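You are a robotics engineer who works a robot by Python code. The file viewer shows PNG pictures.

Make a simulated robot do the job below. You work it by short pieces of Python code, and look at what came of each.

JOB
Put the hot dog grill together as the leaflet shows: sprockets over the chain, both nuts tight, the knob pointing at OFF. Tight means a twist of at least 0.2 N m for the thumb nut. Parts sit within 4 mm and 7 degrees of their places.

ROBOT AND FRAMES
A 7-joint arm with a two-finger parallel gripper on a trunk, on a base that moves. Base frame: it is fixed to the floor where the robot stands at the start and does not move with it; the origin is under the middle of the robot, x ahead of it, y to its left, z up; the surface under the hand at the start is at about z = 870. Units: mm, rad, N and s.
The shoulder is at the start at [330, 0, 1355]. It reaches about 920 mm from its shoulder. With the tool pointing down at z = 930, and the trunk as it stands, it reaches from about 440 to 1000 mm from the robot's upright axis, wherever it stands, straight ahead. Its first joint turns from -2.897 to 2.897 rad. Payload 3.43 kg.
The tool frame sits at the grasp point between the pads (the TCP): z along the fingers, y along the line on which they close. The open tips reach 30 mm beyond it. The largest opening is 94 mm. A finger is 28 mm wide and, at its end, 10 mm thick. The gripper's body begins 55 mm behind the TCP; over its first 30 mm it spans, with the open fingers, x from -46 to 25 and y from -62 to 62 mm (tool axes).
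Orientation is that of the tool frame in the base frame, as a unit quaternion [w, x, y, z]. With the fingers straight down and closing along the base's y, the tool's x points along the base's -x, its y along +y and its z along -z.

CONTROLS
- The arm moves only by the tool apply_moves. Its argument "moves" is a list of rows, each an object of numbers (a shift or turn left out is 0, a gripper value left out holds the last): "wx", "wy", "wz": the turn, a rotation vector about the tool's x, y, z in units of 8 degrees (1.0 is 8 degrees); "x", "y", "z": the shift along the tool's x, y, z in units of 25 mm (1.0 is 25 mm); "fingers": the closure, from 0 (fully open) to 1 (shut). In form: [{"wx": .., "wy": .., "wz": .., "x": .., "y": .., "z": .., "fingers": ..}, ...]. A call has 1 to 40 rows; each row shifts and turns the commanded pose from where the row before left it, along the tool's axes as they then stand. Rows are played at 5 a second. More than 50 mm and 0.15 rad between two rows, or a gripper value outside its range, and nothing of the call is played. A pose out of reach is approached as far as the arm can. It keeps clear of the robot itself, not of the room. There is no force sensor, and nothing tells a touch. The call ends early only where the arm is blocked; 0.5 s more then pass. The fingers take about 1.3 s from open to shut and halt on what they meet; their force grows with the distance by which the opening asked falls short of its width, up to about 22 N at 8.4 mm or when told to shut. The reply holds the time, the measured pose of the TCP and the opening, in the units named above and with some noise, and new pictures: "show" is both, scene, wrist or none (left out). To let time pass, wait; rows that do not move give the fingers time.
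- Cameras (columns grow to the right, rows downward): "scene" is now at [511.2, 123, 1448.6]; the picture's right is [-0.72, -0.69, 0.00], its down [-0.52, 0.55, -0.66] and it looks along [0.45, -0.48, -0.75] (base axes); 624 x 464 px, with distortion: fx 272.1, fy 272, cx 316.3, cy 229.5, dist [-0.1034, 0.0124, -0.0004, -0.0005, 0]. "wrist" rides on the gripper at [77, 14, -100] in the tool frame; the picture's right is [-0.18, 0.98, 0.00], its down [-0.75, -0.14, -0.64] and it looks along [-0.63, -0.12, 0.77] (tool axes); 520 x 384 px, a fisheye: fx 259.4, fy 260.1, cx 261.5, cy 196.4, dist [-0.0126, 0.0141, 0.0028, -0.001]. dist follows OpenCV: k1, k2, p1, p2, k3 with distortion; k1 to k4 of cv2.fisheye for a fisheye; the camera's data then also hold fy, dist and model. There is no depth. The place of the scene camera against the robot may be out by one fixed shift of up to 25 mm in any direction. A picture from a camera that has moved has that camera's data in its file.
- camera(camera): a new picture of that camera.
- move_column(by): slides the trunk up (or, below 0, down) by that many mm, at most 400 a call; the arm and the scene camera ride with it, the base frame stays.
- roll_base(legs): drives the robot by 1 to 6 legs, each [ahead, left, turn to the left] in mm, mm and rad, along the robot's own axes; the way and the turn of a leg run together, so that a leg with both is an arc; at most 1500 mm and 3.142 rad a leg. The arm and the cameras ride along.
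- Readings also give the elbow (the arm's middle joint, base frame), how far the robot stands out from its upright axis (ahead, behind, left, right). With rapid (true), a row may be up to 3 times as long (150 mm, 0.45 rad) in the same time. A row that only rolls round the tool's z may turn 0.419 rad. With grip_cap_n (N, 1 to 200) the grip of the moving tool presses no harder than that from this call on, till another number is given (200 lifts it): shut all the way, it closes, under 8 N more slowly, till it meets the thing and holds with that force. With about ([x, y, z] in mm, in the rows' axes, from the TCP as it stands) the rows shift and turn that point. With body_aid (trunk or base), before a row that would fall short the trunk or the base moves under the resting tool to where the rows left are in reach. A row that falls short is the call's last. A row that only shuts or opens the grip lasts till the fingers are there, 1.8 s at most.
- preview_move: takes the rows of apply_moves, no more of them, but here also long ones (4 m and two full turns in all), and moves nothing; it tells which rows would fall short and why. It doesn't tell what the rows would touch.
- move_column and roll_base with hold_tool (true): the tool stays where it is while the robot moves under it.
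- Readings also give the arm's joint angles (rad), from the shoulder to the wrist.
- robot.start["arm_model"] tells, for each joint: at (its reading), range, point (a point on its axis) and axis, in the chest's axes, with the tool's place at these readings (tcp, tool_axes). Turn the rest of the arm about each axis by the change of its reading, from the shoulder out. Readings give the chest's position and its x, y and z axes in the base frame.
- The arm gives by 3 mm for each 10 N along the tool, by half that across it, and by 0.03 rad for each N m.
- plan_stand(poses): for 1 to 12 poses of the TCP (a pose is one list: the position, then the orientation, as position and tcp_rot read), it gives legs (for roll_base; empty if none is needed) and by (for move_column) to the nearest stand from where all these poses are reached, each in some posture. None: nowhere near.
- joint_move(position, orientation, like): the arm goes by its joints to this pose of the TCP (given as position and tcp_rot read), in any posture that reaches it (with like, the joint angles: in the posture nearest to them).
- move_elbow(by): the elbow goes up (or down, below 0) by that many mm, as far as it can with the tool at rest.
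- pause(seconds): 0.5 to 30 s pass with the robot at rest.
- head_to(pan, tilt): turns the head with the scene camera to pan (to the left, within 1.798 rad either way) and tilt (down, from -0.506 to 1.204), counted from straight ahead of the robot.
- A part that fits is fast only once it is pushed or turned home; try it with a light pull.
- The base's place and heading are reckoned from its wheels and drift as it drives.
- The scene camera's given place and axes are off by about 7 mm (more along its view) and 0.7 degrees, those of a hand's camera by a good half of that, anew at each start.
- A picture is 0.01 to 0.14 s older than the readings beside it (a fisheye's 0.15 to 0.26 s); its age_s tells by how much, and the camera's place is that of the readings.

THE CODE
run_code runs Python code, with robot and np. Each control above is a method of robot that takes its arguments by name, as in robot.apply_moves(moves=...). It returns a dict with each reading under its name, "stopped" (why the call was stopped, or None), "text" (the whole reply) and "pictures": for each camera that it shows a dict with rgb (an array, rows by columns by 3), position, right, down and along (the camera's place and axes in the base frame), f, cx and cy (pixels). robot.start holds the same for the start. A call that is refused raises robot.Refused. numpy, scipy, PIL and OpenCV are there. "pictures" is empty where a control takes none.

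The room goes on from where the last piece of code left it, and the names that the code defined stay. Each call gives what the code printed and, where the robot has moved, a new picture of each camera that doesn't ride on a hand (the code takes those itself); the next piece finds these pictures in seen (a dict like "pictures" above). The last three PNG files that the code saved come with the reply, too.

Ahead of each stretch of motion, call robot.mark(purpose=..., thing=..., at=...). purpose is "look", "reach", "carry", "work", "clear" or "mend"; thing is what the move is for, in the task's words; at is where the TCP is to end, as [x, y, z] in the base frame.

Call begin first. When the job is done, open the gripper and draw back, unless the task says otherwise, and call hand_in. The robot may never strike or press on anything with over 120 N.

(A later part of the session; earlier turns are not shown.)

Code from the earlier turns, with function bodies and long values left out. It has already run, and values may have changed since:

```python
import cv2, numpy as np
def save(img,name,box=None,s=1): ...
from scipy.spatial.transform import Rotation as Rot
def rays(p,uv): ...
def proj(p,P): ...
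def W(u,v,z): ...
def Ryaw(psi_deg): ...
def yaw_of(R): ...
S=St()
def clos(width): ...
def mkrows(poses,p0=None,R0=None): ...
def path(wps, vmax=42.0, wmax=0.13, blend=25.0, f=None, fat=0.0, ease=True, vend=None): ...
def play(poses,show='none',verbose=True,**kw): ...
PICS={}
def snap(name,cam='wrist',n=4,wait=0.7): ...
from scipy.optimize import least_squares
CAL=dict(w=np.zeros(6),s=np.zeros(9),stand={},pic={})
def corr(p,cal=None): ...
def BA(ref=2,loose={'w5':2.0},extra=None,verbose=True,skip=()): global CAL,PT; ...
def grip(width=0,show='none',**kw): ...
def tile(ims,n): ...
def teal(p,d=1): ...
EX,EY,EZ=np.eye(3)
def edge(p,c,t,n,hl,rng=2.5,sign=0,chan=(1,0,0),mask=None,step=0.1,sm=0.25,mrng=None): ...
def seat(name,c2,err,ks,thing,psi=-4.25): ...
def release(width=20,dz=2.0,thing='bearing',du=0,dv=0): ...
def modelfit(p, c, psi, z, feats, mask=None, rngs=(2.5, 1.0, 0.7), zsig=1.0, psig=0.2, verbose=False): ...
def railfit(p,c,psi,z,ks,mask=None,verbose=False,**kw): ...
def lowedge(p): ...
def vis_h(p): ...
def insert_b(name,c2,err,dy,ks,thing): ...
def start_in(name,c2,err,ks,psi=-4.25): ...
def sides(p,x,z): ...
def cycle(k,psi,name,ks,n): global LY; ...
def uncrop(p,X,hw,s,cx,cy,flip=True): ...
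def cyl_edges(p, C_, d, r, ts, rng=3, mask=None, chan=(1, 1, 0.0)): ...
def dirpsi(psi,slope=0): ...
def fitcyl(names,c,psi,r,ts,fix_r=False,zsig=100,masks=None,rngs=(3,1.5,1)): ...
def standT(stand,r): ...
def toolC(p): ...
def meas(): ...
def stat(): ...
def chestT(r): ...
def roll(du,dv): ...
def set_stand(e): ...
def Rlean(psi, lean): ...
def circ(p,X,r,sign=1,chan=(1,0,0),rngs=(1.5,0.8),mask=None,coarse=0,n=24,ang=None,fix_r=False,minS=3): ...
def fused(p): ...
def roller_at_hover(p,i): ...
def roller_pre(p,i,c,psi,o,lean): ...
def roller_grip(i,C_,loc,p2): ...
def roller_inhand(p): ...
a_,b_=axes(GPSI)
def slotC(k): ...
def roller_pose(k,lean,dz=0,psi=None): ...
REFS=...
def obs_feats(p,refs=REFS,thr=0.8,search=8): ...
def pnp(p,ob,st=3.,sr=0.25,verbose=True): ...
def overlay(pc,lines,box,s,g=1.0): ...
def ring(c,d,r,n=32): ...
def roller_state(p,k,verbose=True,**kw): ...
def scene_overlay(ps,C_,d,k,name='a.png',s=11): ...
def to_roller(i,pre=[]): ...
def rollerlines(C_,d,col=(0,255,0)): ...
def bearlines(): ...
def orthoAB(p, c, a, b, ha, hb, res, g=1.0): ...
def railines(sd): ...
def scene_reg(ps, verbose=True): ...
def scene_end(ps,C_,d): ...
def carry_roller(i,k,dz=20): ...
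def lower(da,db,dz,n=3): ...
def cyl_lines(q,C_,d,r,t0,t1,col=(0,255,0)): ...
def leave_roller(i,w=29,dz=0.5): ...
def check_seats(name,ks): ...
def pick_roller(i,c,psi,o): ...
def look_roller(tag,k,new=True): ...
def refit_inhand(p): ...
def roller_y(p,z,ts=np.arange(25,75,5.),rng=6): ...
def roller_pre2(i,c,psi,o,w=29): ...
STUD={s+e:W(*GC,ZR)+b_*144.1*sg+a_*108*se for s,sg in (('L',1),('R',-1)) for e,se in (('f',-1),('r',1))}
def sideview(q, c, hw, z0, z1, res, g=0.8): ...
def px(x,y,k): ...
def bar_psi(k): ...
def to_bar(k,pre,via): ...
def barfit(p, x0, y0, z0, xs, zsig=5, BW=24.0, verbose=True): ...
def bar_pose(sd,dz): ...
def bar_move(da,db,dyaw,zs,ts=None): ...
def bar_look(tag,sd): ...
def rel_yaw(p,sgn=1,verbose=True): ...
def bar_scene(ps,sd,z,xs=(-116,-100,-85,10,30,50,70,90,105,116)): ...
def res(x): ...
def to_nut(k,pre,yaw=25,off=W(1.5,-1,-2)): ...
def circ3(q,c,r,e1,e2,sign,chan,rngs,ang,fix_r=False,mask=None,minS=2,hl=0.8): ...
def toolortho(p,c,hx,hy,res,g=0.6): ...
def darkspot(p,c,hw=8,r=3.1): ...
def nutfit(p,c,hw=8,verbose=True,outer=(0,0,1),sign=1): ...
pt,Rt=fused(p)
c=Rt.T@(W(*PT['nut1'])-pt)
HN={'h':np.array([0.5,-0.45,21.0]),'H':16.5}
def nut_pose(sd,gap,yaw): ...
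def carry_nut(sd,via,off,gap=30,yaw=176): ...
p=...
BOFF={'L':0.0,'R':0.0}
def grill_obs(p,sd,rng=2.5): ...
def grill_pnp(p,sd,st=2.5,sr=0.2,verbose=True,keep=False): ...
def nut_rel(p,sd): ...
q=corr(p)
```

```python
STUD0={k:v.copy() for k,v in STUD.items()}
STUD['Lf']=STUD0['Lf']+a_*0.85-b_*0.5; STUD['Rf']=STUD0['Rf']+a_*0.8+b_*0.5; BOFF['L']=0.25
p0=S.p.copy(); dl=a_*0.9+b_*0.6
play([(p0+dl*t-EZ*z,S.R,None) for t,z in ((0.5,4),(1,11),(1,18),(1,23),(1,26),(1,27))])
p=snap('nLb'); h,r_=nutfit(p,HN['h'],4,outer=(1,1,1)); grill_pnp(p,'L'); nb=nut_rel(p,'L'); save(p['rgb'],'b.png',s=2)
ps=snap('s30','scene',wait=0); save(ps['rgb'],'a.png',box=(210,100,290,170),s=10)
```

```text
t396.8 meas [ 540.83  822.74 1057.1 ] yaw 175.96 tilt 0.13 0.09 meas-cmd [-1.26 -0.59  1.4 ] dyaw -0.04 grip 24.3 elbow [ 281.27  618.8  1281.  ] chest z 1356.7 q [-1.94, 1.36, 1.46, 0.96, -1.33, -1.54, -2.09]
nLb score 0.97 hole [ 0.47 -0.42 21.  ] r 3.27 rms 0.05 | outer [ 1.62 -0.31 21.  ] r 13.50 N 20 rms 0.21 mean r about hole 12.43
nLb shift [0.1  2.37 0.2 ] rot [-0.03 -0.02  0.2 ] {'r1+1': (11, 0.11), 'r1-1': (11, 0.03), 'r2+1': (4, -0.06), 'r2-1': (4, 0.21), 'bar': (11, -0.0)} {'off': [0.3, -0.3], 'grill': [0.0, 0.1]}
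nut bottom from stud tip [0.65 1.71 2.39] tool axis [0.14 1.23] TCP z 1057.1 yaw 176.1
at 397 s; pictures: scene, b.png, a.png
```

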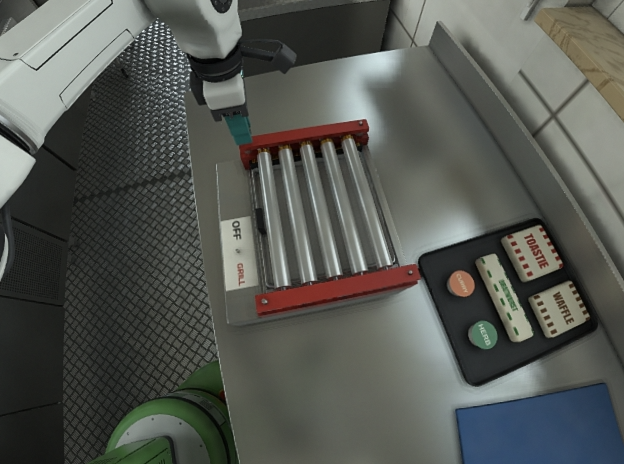

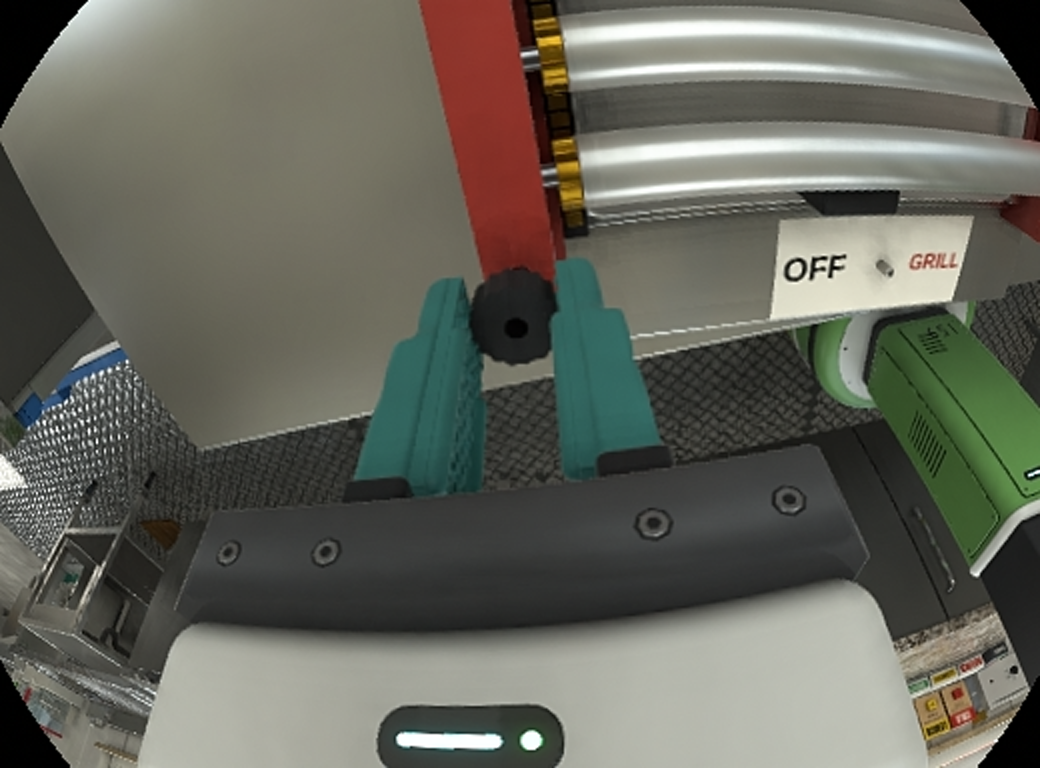

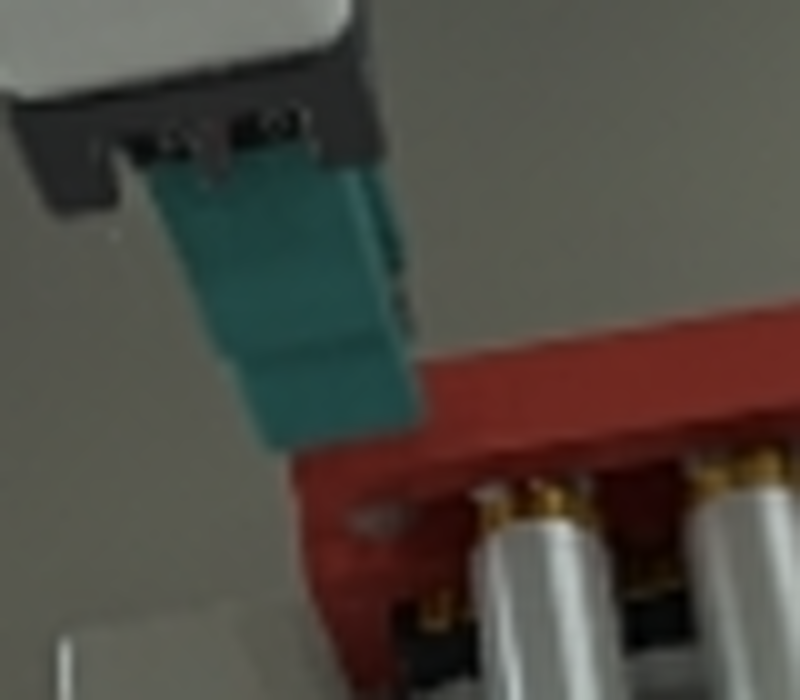

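```python
def nut_look(tag,sd,sv=True):
    p=snap(tag); h,r_=nutfit(p,HN['h'],4,verbose=False,outer=(1,1,1)); print('hole in hand',h.round(2)); grill_pnp(p,sd); nb=nut_rel(p,sd)
    if sv: save(p['rgb'],'b.png',box=(160,60,380,260),s=4)
    return p,nb
p0=S.p.copy(); dl=-a_*0.6-b_*1.6
play([(p0+dl*t-EZ*z,S.R,None) for t,z in ((0.7,0.3),(1,1),(1,2.2))]); p,nb=nut_look('nLc','L')
```

```text
t397.7 meas [ 539.03  820.84 1055.2 ] yaw 175.96 tilt 0.13 0.09 meas-cmd [-1.52 -1.78  1.7 ] dyaw -0.04 grip 24.3 elbow [ 281.39  614.42 1278.  ] chest z 1356.7 q [-1.94, 1.35, 1.46, 0.97, -1.32, -1.54, -2.09]
hole in hand [ 0.46 -0.43 21.  ]
nLc shift [0.39 2.78 1.08] rot [-0.04 -0.    0.2 ] {'r1+1': (11, 0.1), 'r1-1': (11, 0.05), 'r2+1': (2, -0.09), 'r2-1': (2, 0.26), 'bar': (11, -0.02)} {'off': [0.3, -0.3], 'grill': [0.0, 0.2]}
nut bottom from stud tip [-0.95  0.11  0.14] tool axis [-1.46 -0.38] TCP z 1054.8 yaw 176.1
at 398 s; pictures: scene, b.png
```

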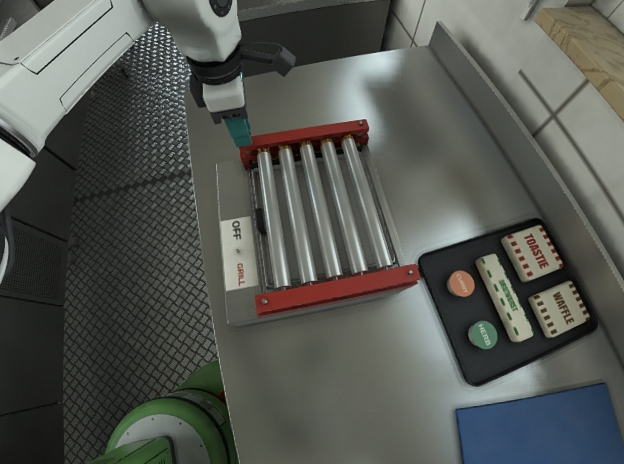

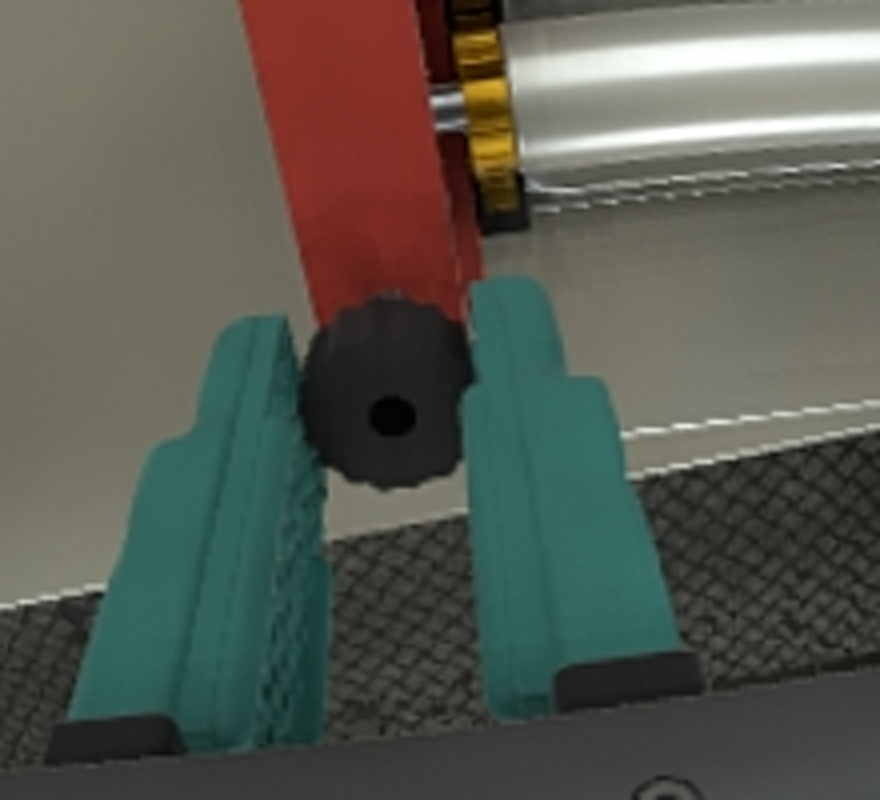

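```python
p0=S.p.copy(); dl=a_*0.8
play([(p0+dl*t-EZ*z,S.R,None) for t,z in ((1,0.3),(1,1.8),(1,3.5))]); p,nb=nut_look('nLd','L')
```

```text
t398.6 meas [ 540.36  821.08 1052.8 ] yaw 176.07 tilt 0.11 -0.02 meas-cmd [-0.12 -2.33  2.8 ] dyaw 0.07 grip 24.3 elbow [ 282.88  618.92 1279.2 ] chest z 1356.8 q [-1.94, 1.35, 1.46, 0.96, -1.32, -1.53, -2.09]
hole in hand [ 0.45 -0.41 21.  ]
nLd shift [ 0.24  1.51 -0.09] rot [-0.04 -0.05  0.17] {'r1+1': (11, 0.06), 'r1-1': (11, 0.02), 'r2+1': (3, -0.09), 'r2-1': (3, 0.19), 'bar': (11, -0.03)} {'off': [0.3, -0.4], 'grill': [-0.0, 0.1]}
nut bottom from stud tip [ 0.29 -0.03 -2.86] tool axis [-0.18 -0.52] TCP z 1051.8 yaw 176.1
at 399 s; pictures: scene, b.png
```

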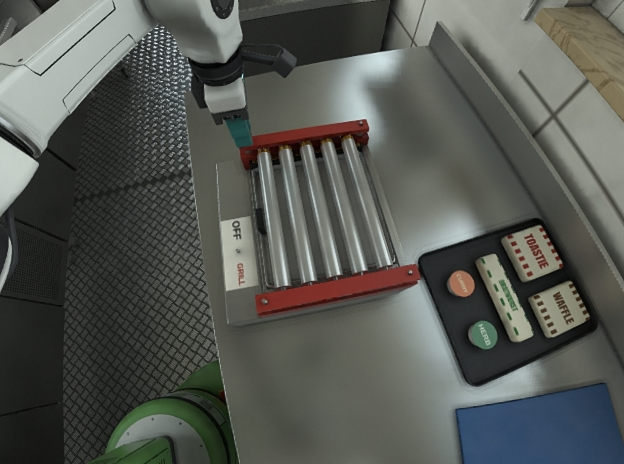

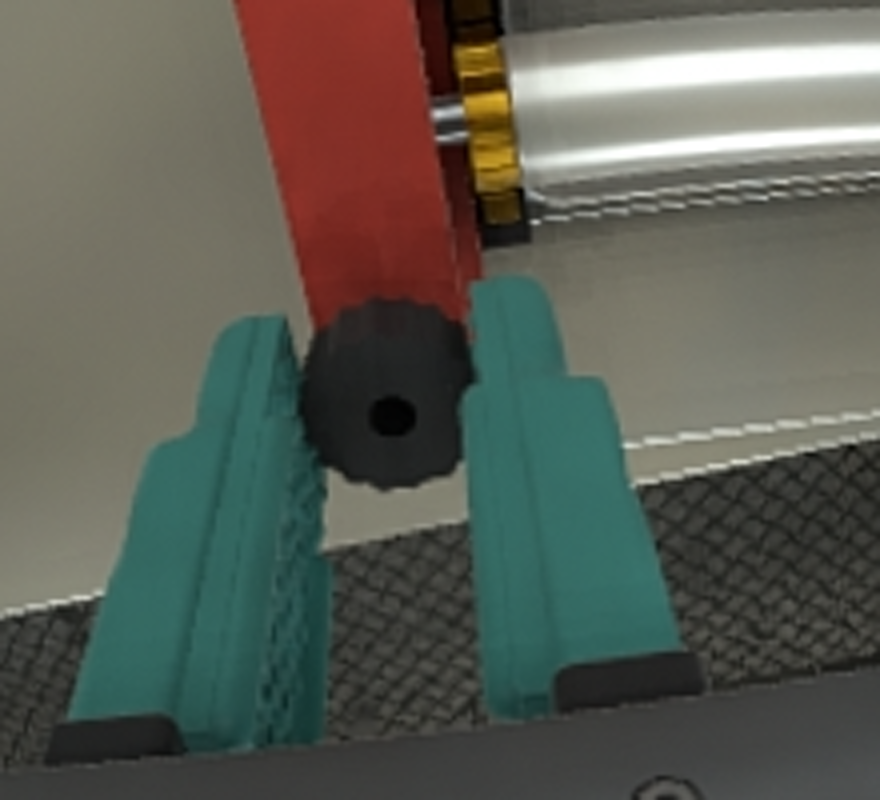

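```python
p0=S.p.copy()
play([(p0-EZ*z,S.R,None) for z in (1.5,3)]); p,nb=nut_look('nLe','L')
```

```text
t399.1 meas [ 539.27  822.05 1049.  ] yaw 176.07 tilt 0.20 -0.16 meas-cmd [-1.21 -1.37  2.  ] dyaw 0.07 grip 24.3 elbow [ 280.86  616.34 1277.2 ] chest z 1356.7 q [-1.94, 1.34, 1.46, 0.96, -1.32, -1.53, -2.08]
hole in hand [ 0.46 -0.42 21.  ]
nLe shift [-0.73  2.28  0.96] rot [-0.05 -0.02  0.16] {'r1+1': (11, 0.05), 'r1-1': (11, 0.04), 'r2+1': (3, -0.06), 'r2-1': (3, 0.18), 'bar': (11, -0.01)} {'off': [0.3, -0.4], 'grill': [0.0, 0.1]}
nut bottom from stud tip [-0.72  0.61 -4.78] tool axis [-1.19  0.12] TCP z 1049.9 yaw 176.1
at 399 s; pictures: scene, b.png
```

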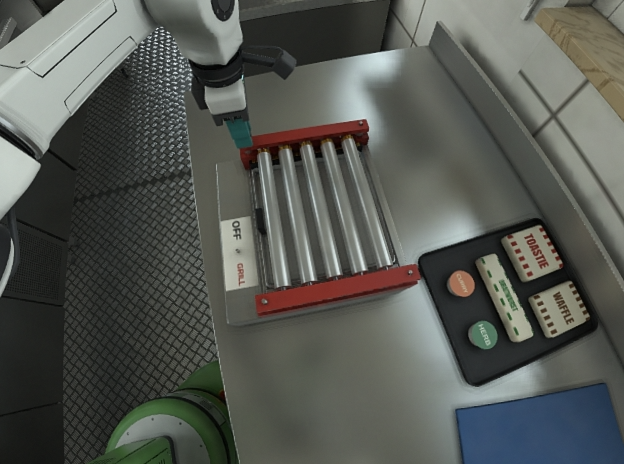

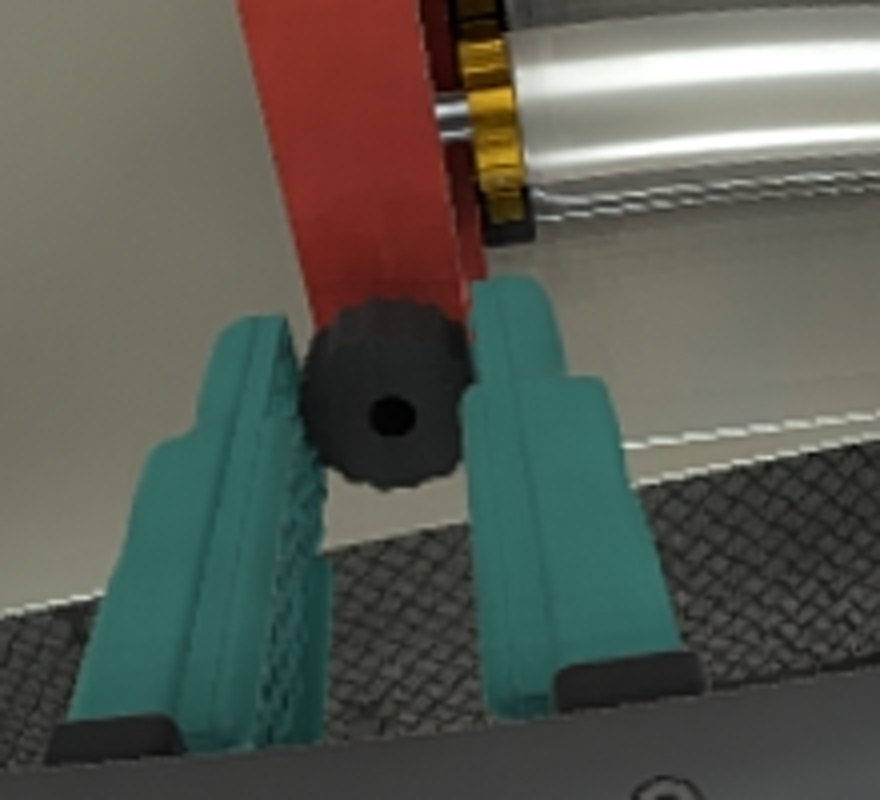

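```python
ims=[]
for n,k in (('barAa','nut1'),('barAo','nut1'),('barAo','nut2'),('barAf' if 'barAf' in PICS else 'barAe','nut1'),('w2','nut1'),('w5','nut1'),('b9h','nut1'),('b7c','nut2')):
    q=corr(PICS[n]); c=W(PT[k][0],PT[k][1],876.4); im=sideview(q,c,22,-12,32,0.16,0.55); cv2.putText(im,n,(60,50),0,0.6,(0,255,0),1); ims.append(im); v=q['position']-c; print(n,np.degrees(np.arctan2(v[2],np.hypot(v[0],v[1]))))
save(tile(ims,4),'a.png')
```

```text
barAa 22.167303787046514
barAo 22.758557396878352
barAo 21.54331735452453
barAe 20.54256361303266
w2 50.68272802353403
w5 49.04589626482578
b9h 49.4937588794223
b7c 49.683109720546106
at 399 s; pictures: a.png
```

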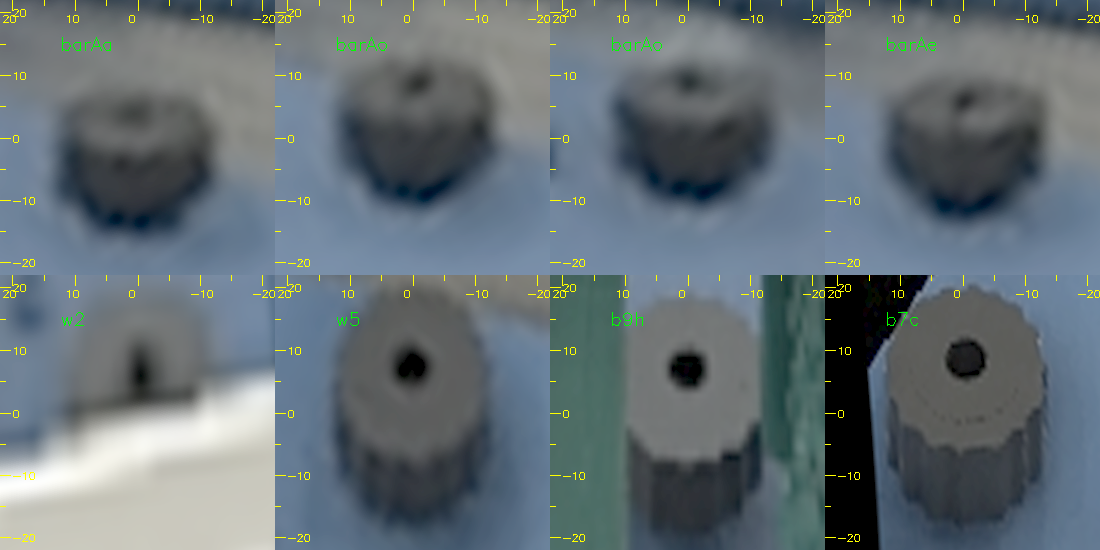

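```python
HN['H']=14.0
p0=S.p.copy(); dl=a_*0.5-b_*0.4
play([(p0+dl-EZ*z,S.R,None) for z in (0.5,1.7,3)]); p,nb=nut_look('nLf','L')
```

```text
t399.9 meas [ 539.87  820.98 1046.6 ] yaw 175.95 tilt 0.18 -0.27 meas-cmd [-0.17 -2.9   2.6 ] dyaw -0.05 grip 24.7 elbow [ 281.46  618.27 1275.  ] chest z 1356.8 q [-1.94, 1.34, 1.46, 0.96, -1.31, -1.52, -2.08]
hole in hand [ 0.41 -0.42 21.  ]
nLf shift [-0.5   2.06  0.27] rot [-0.01 -0.06  0.16] {'r1+1': (10, 0.04), 'r1-1': (10, 0.05), 'r2+1': (2, -0.06), 'r2-1': (2, 0.22), 'bar': (10, -0.01)} {'off': [0.3, -0.4], 'grill': [-0.0, 0.1]}
nut bottom from stud tip [-0.9   0.63 -6.77] tool axis [-1.35  0.14] TCP z 1045.4 yaw 176.1
at 400 s; pictures: scene, b.png
```

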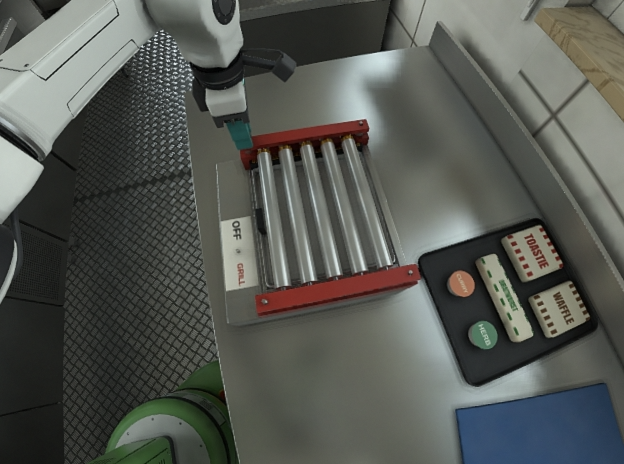

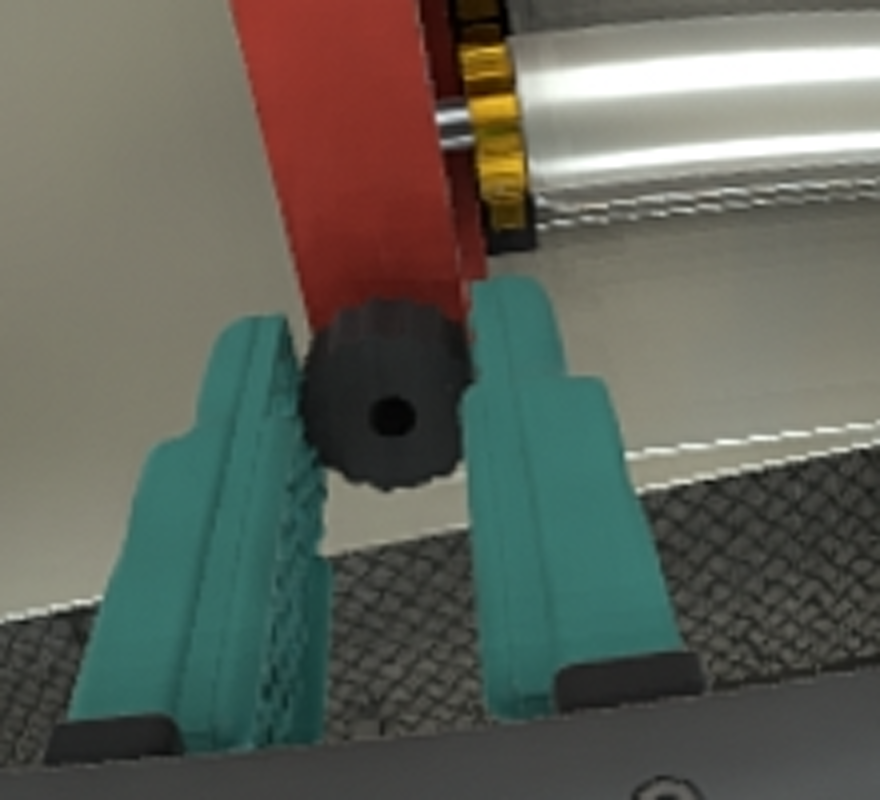

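```python
p0=S.p.copy(); dl=-a_*0.4+b_*0.3
play([(p0+dl-EZ*z,S.R,None) for z in (1.2,2.4,3.6)]); p,nb=nut_look('nLg','L')
```

```text
t400.8 meas [ 539.92  821.07 1046.6 ] yaw 175.95 tilt 0.18 -0.27 meas-cmd [-0.46 -2.43  6.2 ] dyaw -0.05 grip 24.3 elbow [ 281.46  618.27 1275.  ] chest z 1356.9 q [-1.94, 1.34, 1.46, 0.95, -1.31, -1.52, -2.08]
hole in hand [ 0.38 -0.42 21.  ]
nLg shift [-0.84  2.2  -0.57] rot [ 0.   -0.06  0.19] {'r1+1': (10, 0.05), 'r1-1': (10, 0.04), 'r2+1': (2, -0.07), 'r2-1': (2, 0.23), 'bar': (10, 0.0)} {'off': [0.3, -0.4], 'grill': [-0.0, 0.1]}
nut bottom from stud tip [-1.24  0.74 -7.66] tool axis [-1.69  0.25] TCP z 1044.5 yaw 176.2
at 401 s; pictures: scene, b.png
```

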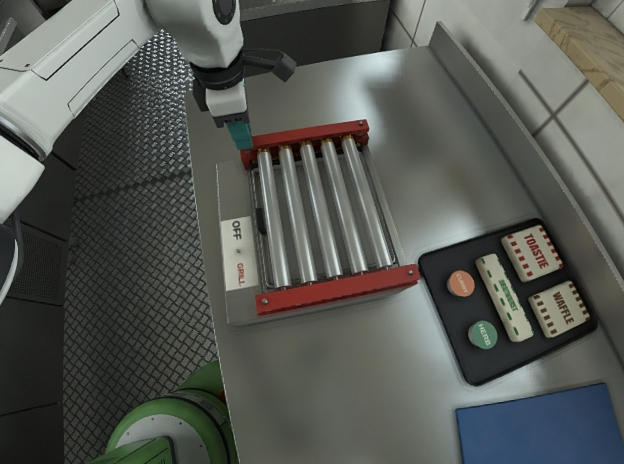

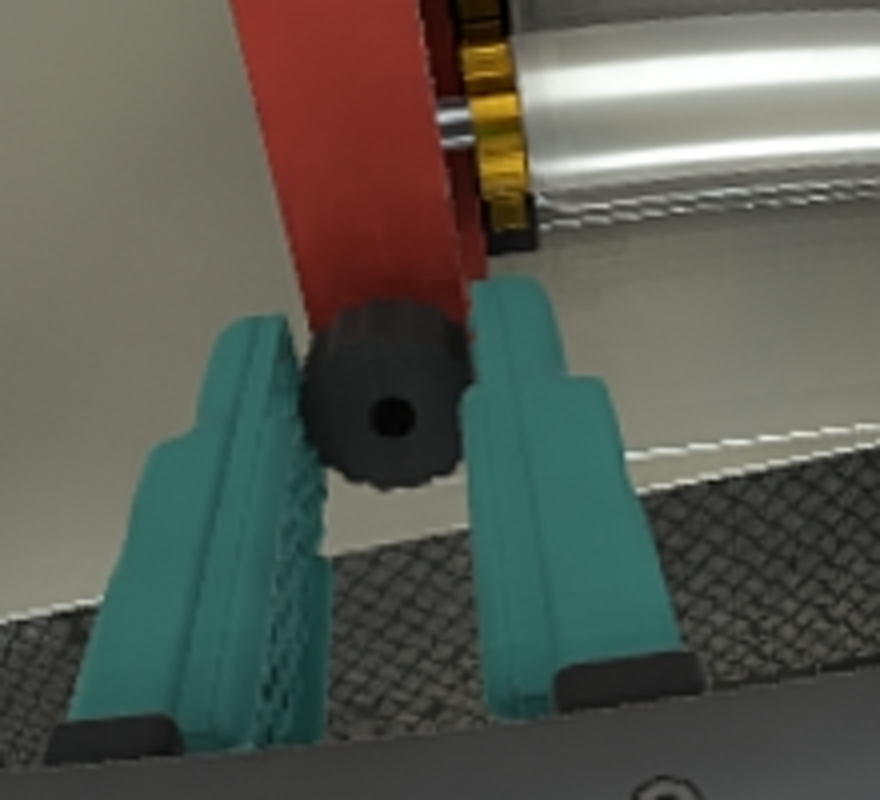

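```python
robot.mark(purpose='work',thing='thumb nut',at=list(S.p))
def turn_rows(deg,step=14,f=None):
    # deg<0: clockwise from above
    n=max(1,int(np.ceil(abs(deg)/step))); w=np.ones(n+1); w[0]=w[-1]=0.5; cs=np.cumsum(w)/w.sum()*deg
    return [(S.p.copy(),S.R@Rot.from_euler('z',-np.radians(x)).as_matrix(),f) for x in cs]
rows=turn_rows(-180); print(mkrows(rows)[:2],yaw_of(rows[-1][1]))
play(rows); p,nb=nut_look('nLh','L'); save(p['rgb'],'c.png',s=2)
save(tile([toolortho(PICS[n],[0,0,21],20,20,0.08,0.5) for n in ('nLg','nLh')],2),'a.png')
```

```text
[{'x': 0.0, 'y': 0.0, 'z': 0.0, 'wx': 0.0, 'wy': 0.0, 'wz': 0.865385}, {'x': 0.0, 'y': 0.0, 'z': 0.0, 'wx': 0.0, 'wy': 0.0, 'wz': 1.730769}] -4.000000000000004
t403.9 meas [ 541.59  822.71 1043.9 ] yaw -3.82 tilt 0.61 0.12 meas-cmd [ 1.21 -0.8   3.5 ] dyaw 0.18 grip 24.3 elbow [ 284.4   615.86 1290.8 ] chest z 1357.6 q [-1.94, 1.39, 1.57, 0.96, -1.42, -1.46, 1.04]
hole in hand [ 0.23 -0.44 21.  ]
nLh shift [-1.88 -2.27  2.29] rot [-0.02  0.04  2.9 ] {'r1+1': (11, -0.04), 'r1-1': (9, 0.08), 'r2+1': (10, -0.12), 'r2-1': (10, -0.66), 'r3+1': (1, 0.02), 'r3-1': (1, 0.56)} {'off': [0.1, 0.1], 'grill': [-0.1, -0.0]}
nut bottom from stud tip [-0.5   0.38 -6.6 ] tool axis [-0.04  0.76] TCP z 1045.6 yaw -1.0
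at 404 s; pictures: scene, b.png, c.png, a.png
```

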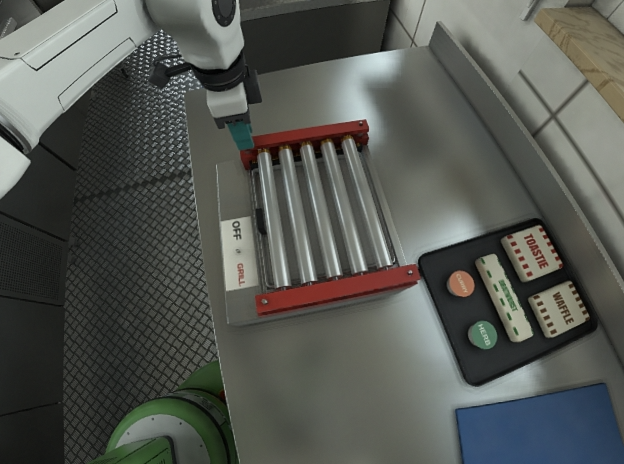

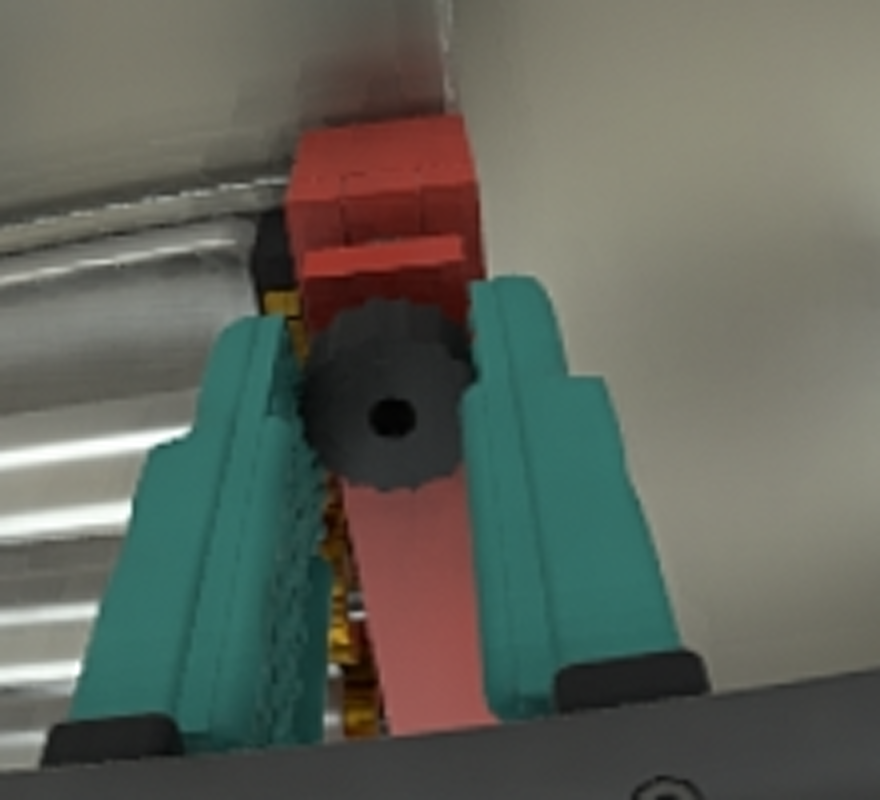

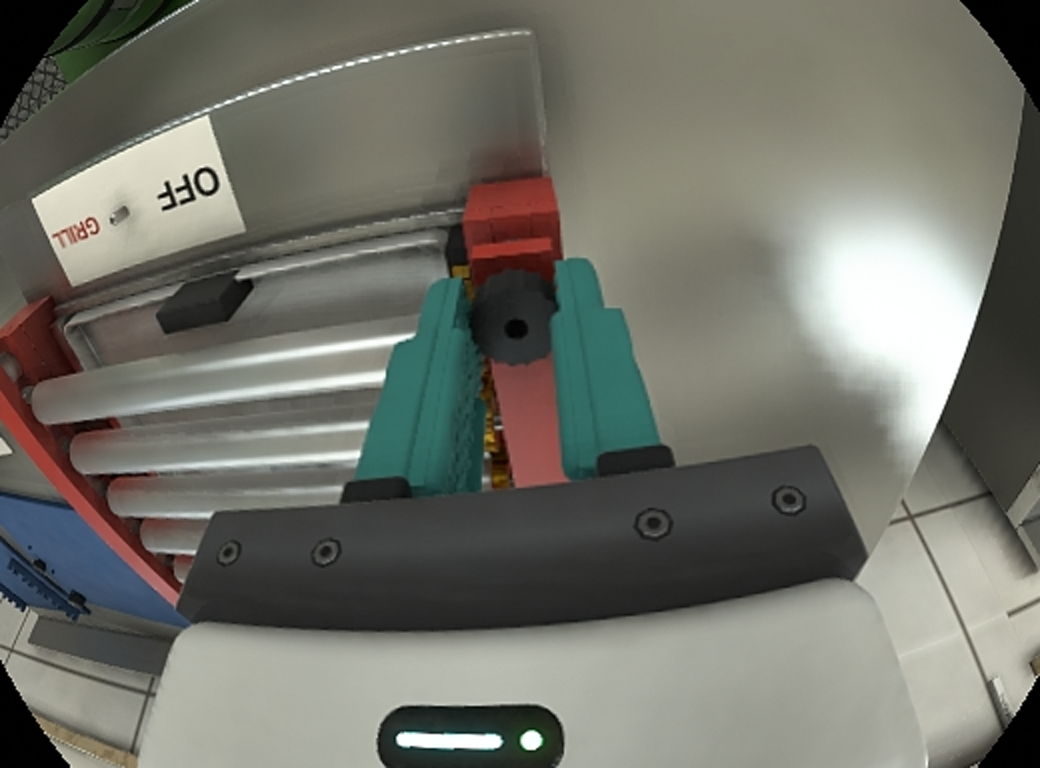

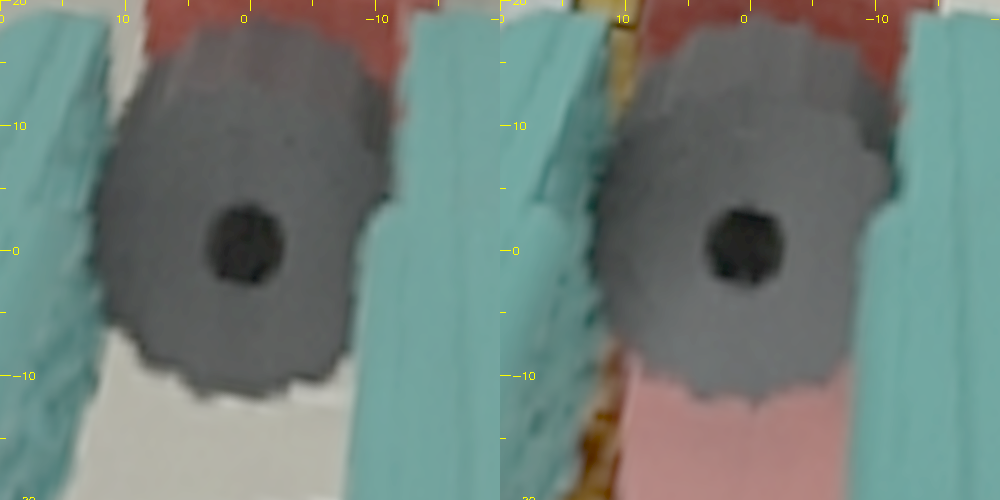

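```python
r=robot.pause(seconds=0.5); S.r=r; stat()
p,nb=nut_look('nLi','L'); print(p['age_s'])
save(tile([toolortho(PICS[n],[0,0,21],20,20,0.08,0.5) for n in ('nLg','nLi')],2),'a.png')
```

```text
t404.4 meas [ 541.59  822.71 1043.9 ] yaw -3.93 tilt 0.61 0.12 meas-cmd [ 1.21 -0.8   3.5 ] dyaw 0.07 grip 24.3 elbow [ 284.4   615.86 1290.8 ] chest z 1357.6 q [-1.94, 1.39, 1.57, 0.96, -1.42, -1.46, 1.04]
hole in hand [ 0.11 -0.46 21.  ]
nLi shift [-1.28  1.41  1.65] rot [ 0.04 -0.05  0.06] {'r1+1': (11, 0.02), 'r1-1': (8, 0.11), 'r2+1': (10, -0.05), 'r2-1': (10, -0.37)} {'off': [0.0, 0.0], 'grill': [-0.1, -0.1]}
nut bottom from stud tip [-0.25  0.36 -7.16] tool axis [0.21 0.7 ] TCP z 1045.0 yaw -3.9
0.197
at 404 s; pictures: scene, b.png, a.png
```

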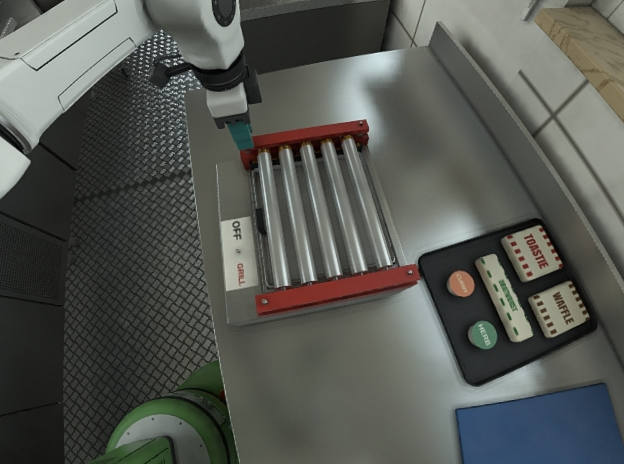

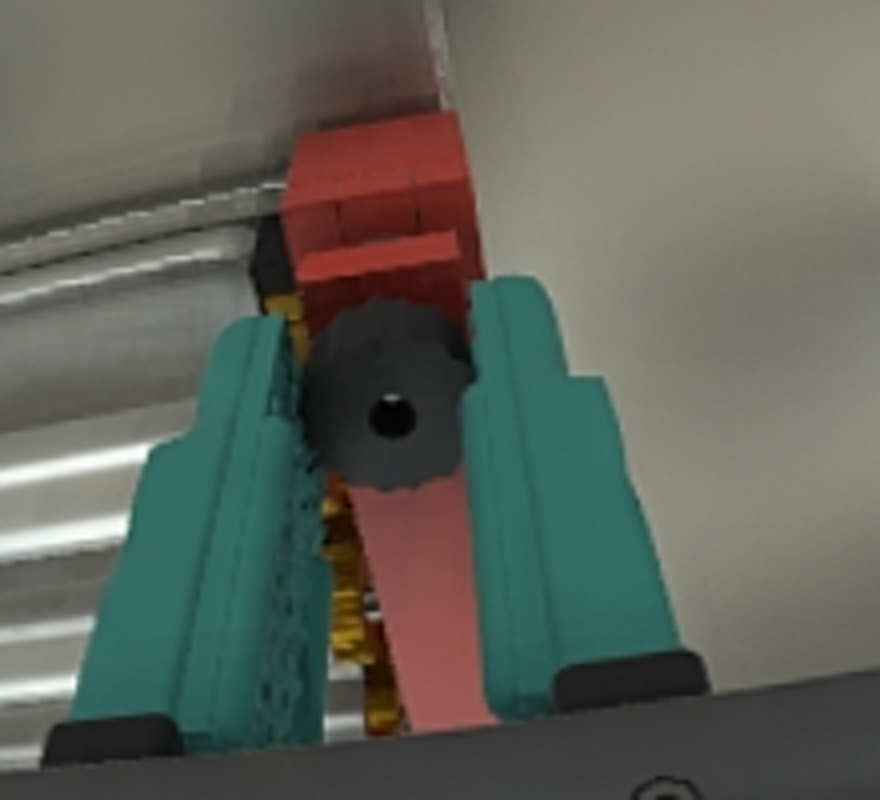

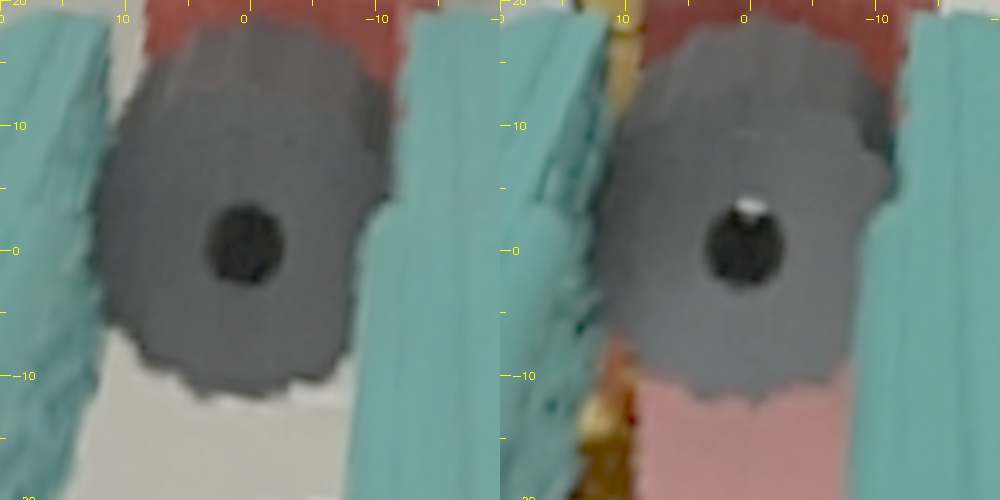

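```python
rows=turn_rows(-100); play(rows+[rows[-1]]*1); p=snap('nLj',wait=0); print(nutfit(p,HN['h'],4,verbose=False,outer=(1,1,1))[0])
P1=S.p+EZ*2.5
play([(P1,S.R,clos(33))]*3,verbose=False)
rows=turn_rows(280,step=22); play(rows+[rows[-1]]*2)
def nut_height(p,sd,c0=None):
    # height of the nut's top from the ray to its hole and the stud's axis
    h,r_=nutfit(p,HN['h'] if c0 is None else c0,6,verbose=False,outer=(1,1,1)); pt,Rt=toolC(p); q=corr(p); cam=np.array(q['position']); d=pt+Rt@h-cam
    ax=STUD[sd+'f']+NUTOFF[sd]; t=((ax-cam)[:2]@d[:2])/(d[:2]@d[:2]); X=cam+d*t
    print(p['name'],'hole in tool',h.round(2),'nut top z %.2f side miss %.2f'%(X[2],np.linalg.norm((X-ax)[:2])),'stud in tool',(Rt.T@(np.r_[ax[:2],X[2]]-pt)).round(2)); return X[2],Rt.T@(np.r_[ax[:2],X[2]]-pt)
NUTOFF={'L':a_*-0.5+b_*0.5,'R':np.zeros(3)}
p=snap('nLk'); grill_pnp(p,'L'); nut_rel(p,'L')
for n in ('nLf','nLg','nLi','nLk'): nut_height(PICS[n],'L')
save(p['rgb'],'b.png',box=(160,60,380,260),s=4)
```

```text
t406.5 meas [ 540.18  821.17 1045.4 ] yaw -103.46 tilt -0.03 -0.32 meas-cmd [-0.19 -2.34  5.  ] dyaw 0.54 grip 24.3 elbow [ 284.53  618.9  1298.8 ] chest z 1356.3 q [-1.93, 1.41, 1.62, 0.95, -1.47, -1.44, 2.78]
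[ 0.05 -0.43 21.  ]
t410.6 meas [ 541.13  823.38 1043.5 ] yaw 175.96 tilt -0.02 -0.11 meas-cmd [ 0.76 -0.13  0.6 ] dyaw -0.04 grip 33.3 elbow [ 281.32  621.   1274.5 ] chest z 1356.0 q [-1.93, 1.34, 1.46, 0.95, -1.31, -1.53, -2.08]
nLk shift [ 0.37  1.13 -0.75] rot [-0.04 -0.03  0.1 ] {'r1+1': (10, 0.08), 'r1-1': (10, 0.04), 'r2+1': (5, -0.07), 'r2-1': (5, 0.2), 'bar': (10, -0.02)} {'off': [0.3, -0.3], 'grill': [0.0, 0.1]}
nut bottom from stud tip [ 1.18  0.86 -9.1 ] tool axis [0.69 0.42] TCP z 1043.1 yaw 176.1
nLf hole in tool [ 0.41 -0.42 21.  ] nut top z 1025.08 side miss 0.04 stud in tool [ 0.83 -0.38 20.35]
nLg hole in tool [ 0.38 -0.42 21.  ] nut top z 1024.76 side miss 0.01 stud in tool [ 1.16 -0.27 19.77]
nLi hole in tool [ 0.11 -0.46 21.  ] nut top z 1025.01 side miss 0.20 stud in tool [ 0.7  -0.15 20.03]
nLk hole in tool [-2.54 -0.38 21.  ] nut top z 1024.12 side miss 0.04 stud in tool [-1.2  -0.09 18.98]
at 411 s; pictures: scene, b.png
```

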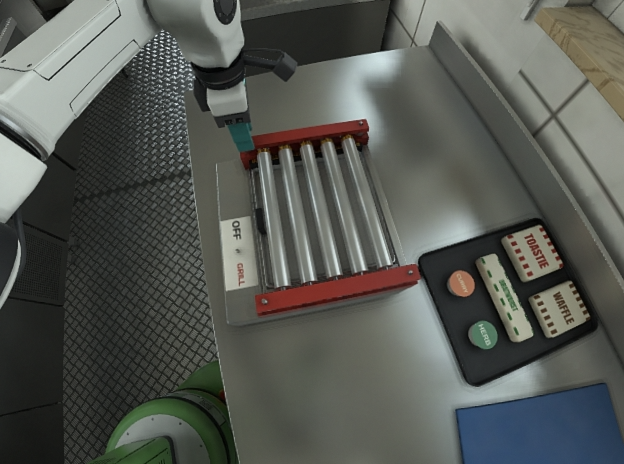

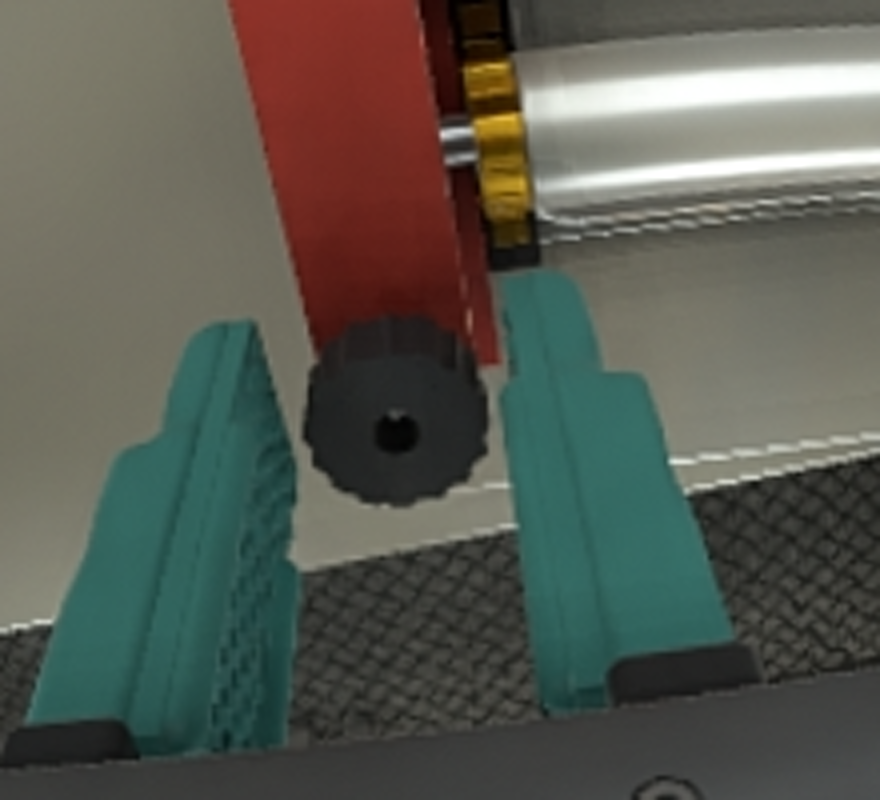

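```python
def nut_meas(tag,sd):
    p=snap(tag,wait=0); grill_pnp(p,sd,verbose=False); z,l=nut_height(p,sd,np.array([0,-0.4,20.5])); return p,z,l
def stroke(tag,sd,l,deg=320,zt=20.5,back=None,wind=0):
    # l: nut's top centre in the tool frame, as last measured
    rows=[]; sp,sR=S.p.copy(),S.R.copy(); d=S.R@np.array([l[0]-0.2,l[1]+0.3,l[2]-zt]); d[:2]*=0.8
    if np.linalg.norm(d)<0.5: d*=0
    n=max(int(np.ceil(wind/8.)),1 if d.any() else 0)
    for j in range(1,n+1): rows.append((sp+d*j/n,sR@Rot.from_euler('z',-np.radians(wind*j/n)).as_matrix(),None))
    if rows: S.p,S.R=rows[-1][0],rows[-1][1]
    rows+=[(S.p.copy(),S.R.copy(),1.0)]; rows+=turn_rows(-deg,step=18); rows+=[rows[-1]]
    S.p,S.R=sp,sR; play(rows); pe=snap(tag+'e',wait=0)
    rows=[(S.p.copy(),S.R.copy(),clos(33))]+turn_rows(deg if back is None else back,step=22); rows+=[rows[-1]]*2; play(rows,verbose=False)
    return nut_meas(tag,sd)
z,l=nut_height(PICS['nLk'],'L')
p,z,l=stroke('nL2','L',l,wind=40); stat(); save(p['rgb'],'b.png',s=2); save(tile([toolortho(PICS[n],[0,0,21],20,20,0.08,0.5) for n in ('nL2e','nL2')],2),'a.png')
```

```text
nLk hole in tool [-2.54 -0.38 21.  ] nut top z 1024.12 side miss 0.04 stud in tool [-1.2  -0.09 18.98]
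t416.8 meas [ 540.37  820.63 1046.4 ] yaw -104.23 tilt 0.18 0.15 meas-cmd [ 0.09 -1.74  1.98] dyaw -0.23 grip 24.7 elbow [ 286.13  614.37 1291.3 ] chest z 1354.6 q [-1.94, 1.41, 1.61, 0.96, -1.46, -1.44, 2.79]
nL2 hole in tool [ 2.31 -0.56 20.5 ] nut top z 1023.50 side miss 0.12 stud in tool [ 1.87 -0.78 21.24]
t421.0 meas [ 539.42  821.42 1045.4 ] yaw -143.61 tilt 0.16 0.04 meas-cmd [-0.86 -0.95  0.98] dyaw 0.39 grip 32.9 elbow [ 279.66  615.91 1271.6 ] chest z 1357.3 q [-1.94, 1.32, 1.44, 0.96, -1.29, -1.53, -2.78]
at 421 s; pictures: scene, b.png, a.png
```

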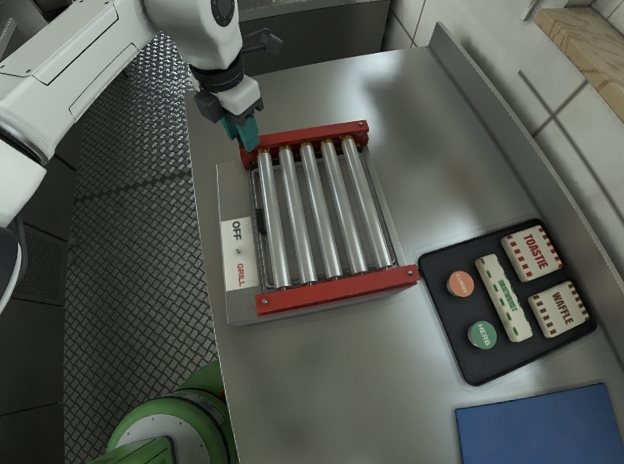

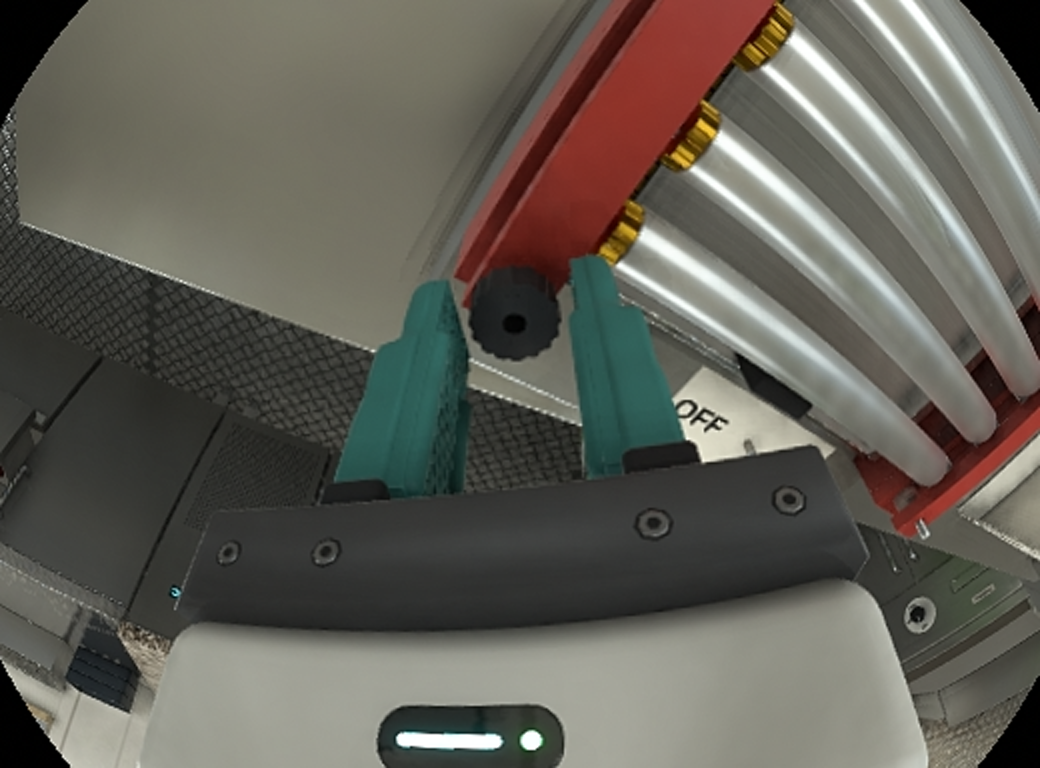

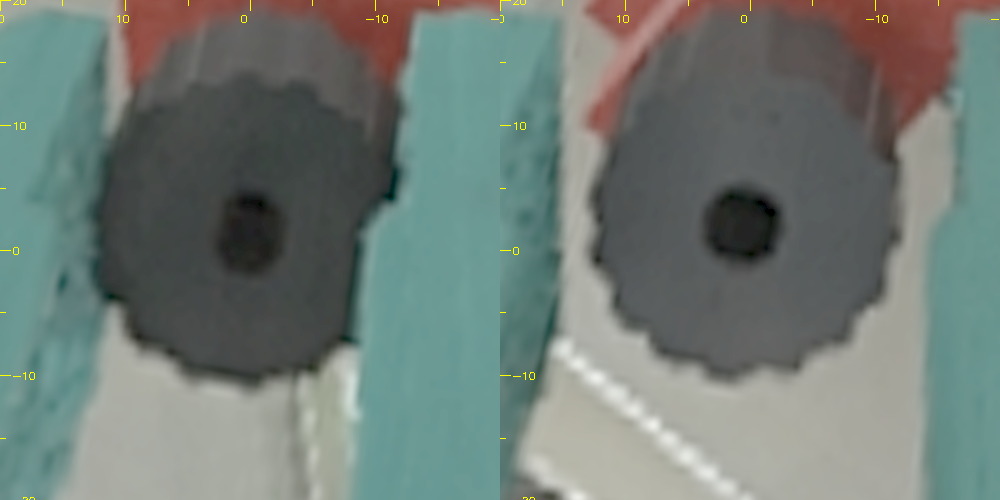

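```python
ZH=[z]
for j in (3,4):
    p,z,l=stroke('nL%d'%j,'L',l); ZH.append(z)
    if ZH[-2]-ZH[-1]<0.35: break
print(ZH); save(tile([toolortho(PICS[n],[0,0,21],20,20,0.08,0.5) for n in ('nL3e','nL3','nL%de'%j,'nL%d'%j)],2),'a.png')
```

```text
t426.0 meas [ 540.66  821.94 1043.9 ] yaw -104.23 tilt 0.07 -0.09 meas-cmd [-0.71 -1.3   0.22] dyaw -0.23 grip 25.2 elbow [ 284.89  616.4  1296.8 ] chest z 1353.4 q [-1.93, 1.42, 1.62, 0.95, -1.47, -1.44, 2.8]
nL3 hole in tool [ 0.34 -0.89 20.5 ] nut top z 1023.92 side miss 1.55 stud in tool [ 1.57 -2.22 19.1 ]
[np.float64(1023.5008422922349), np.float64(1023.9150864177512)]
at 431 s; pictures: scene, a.png
```

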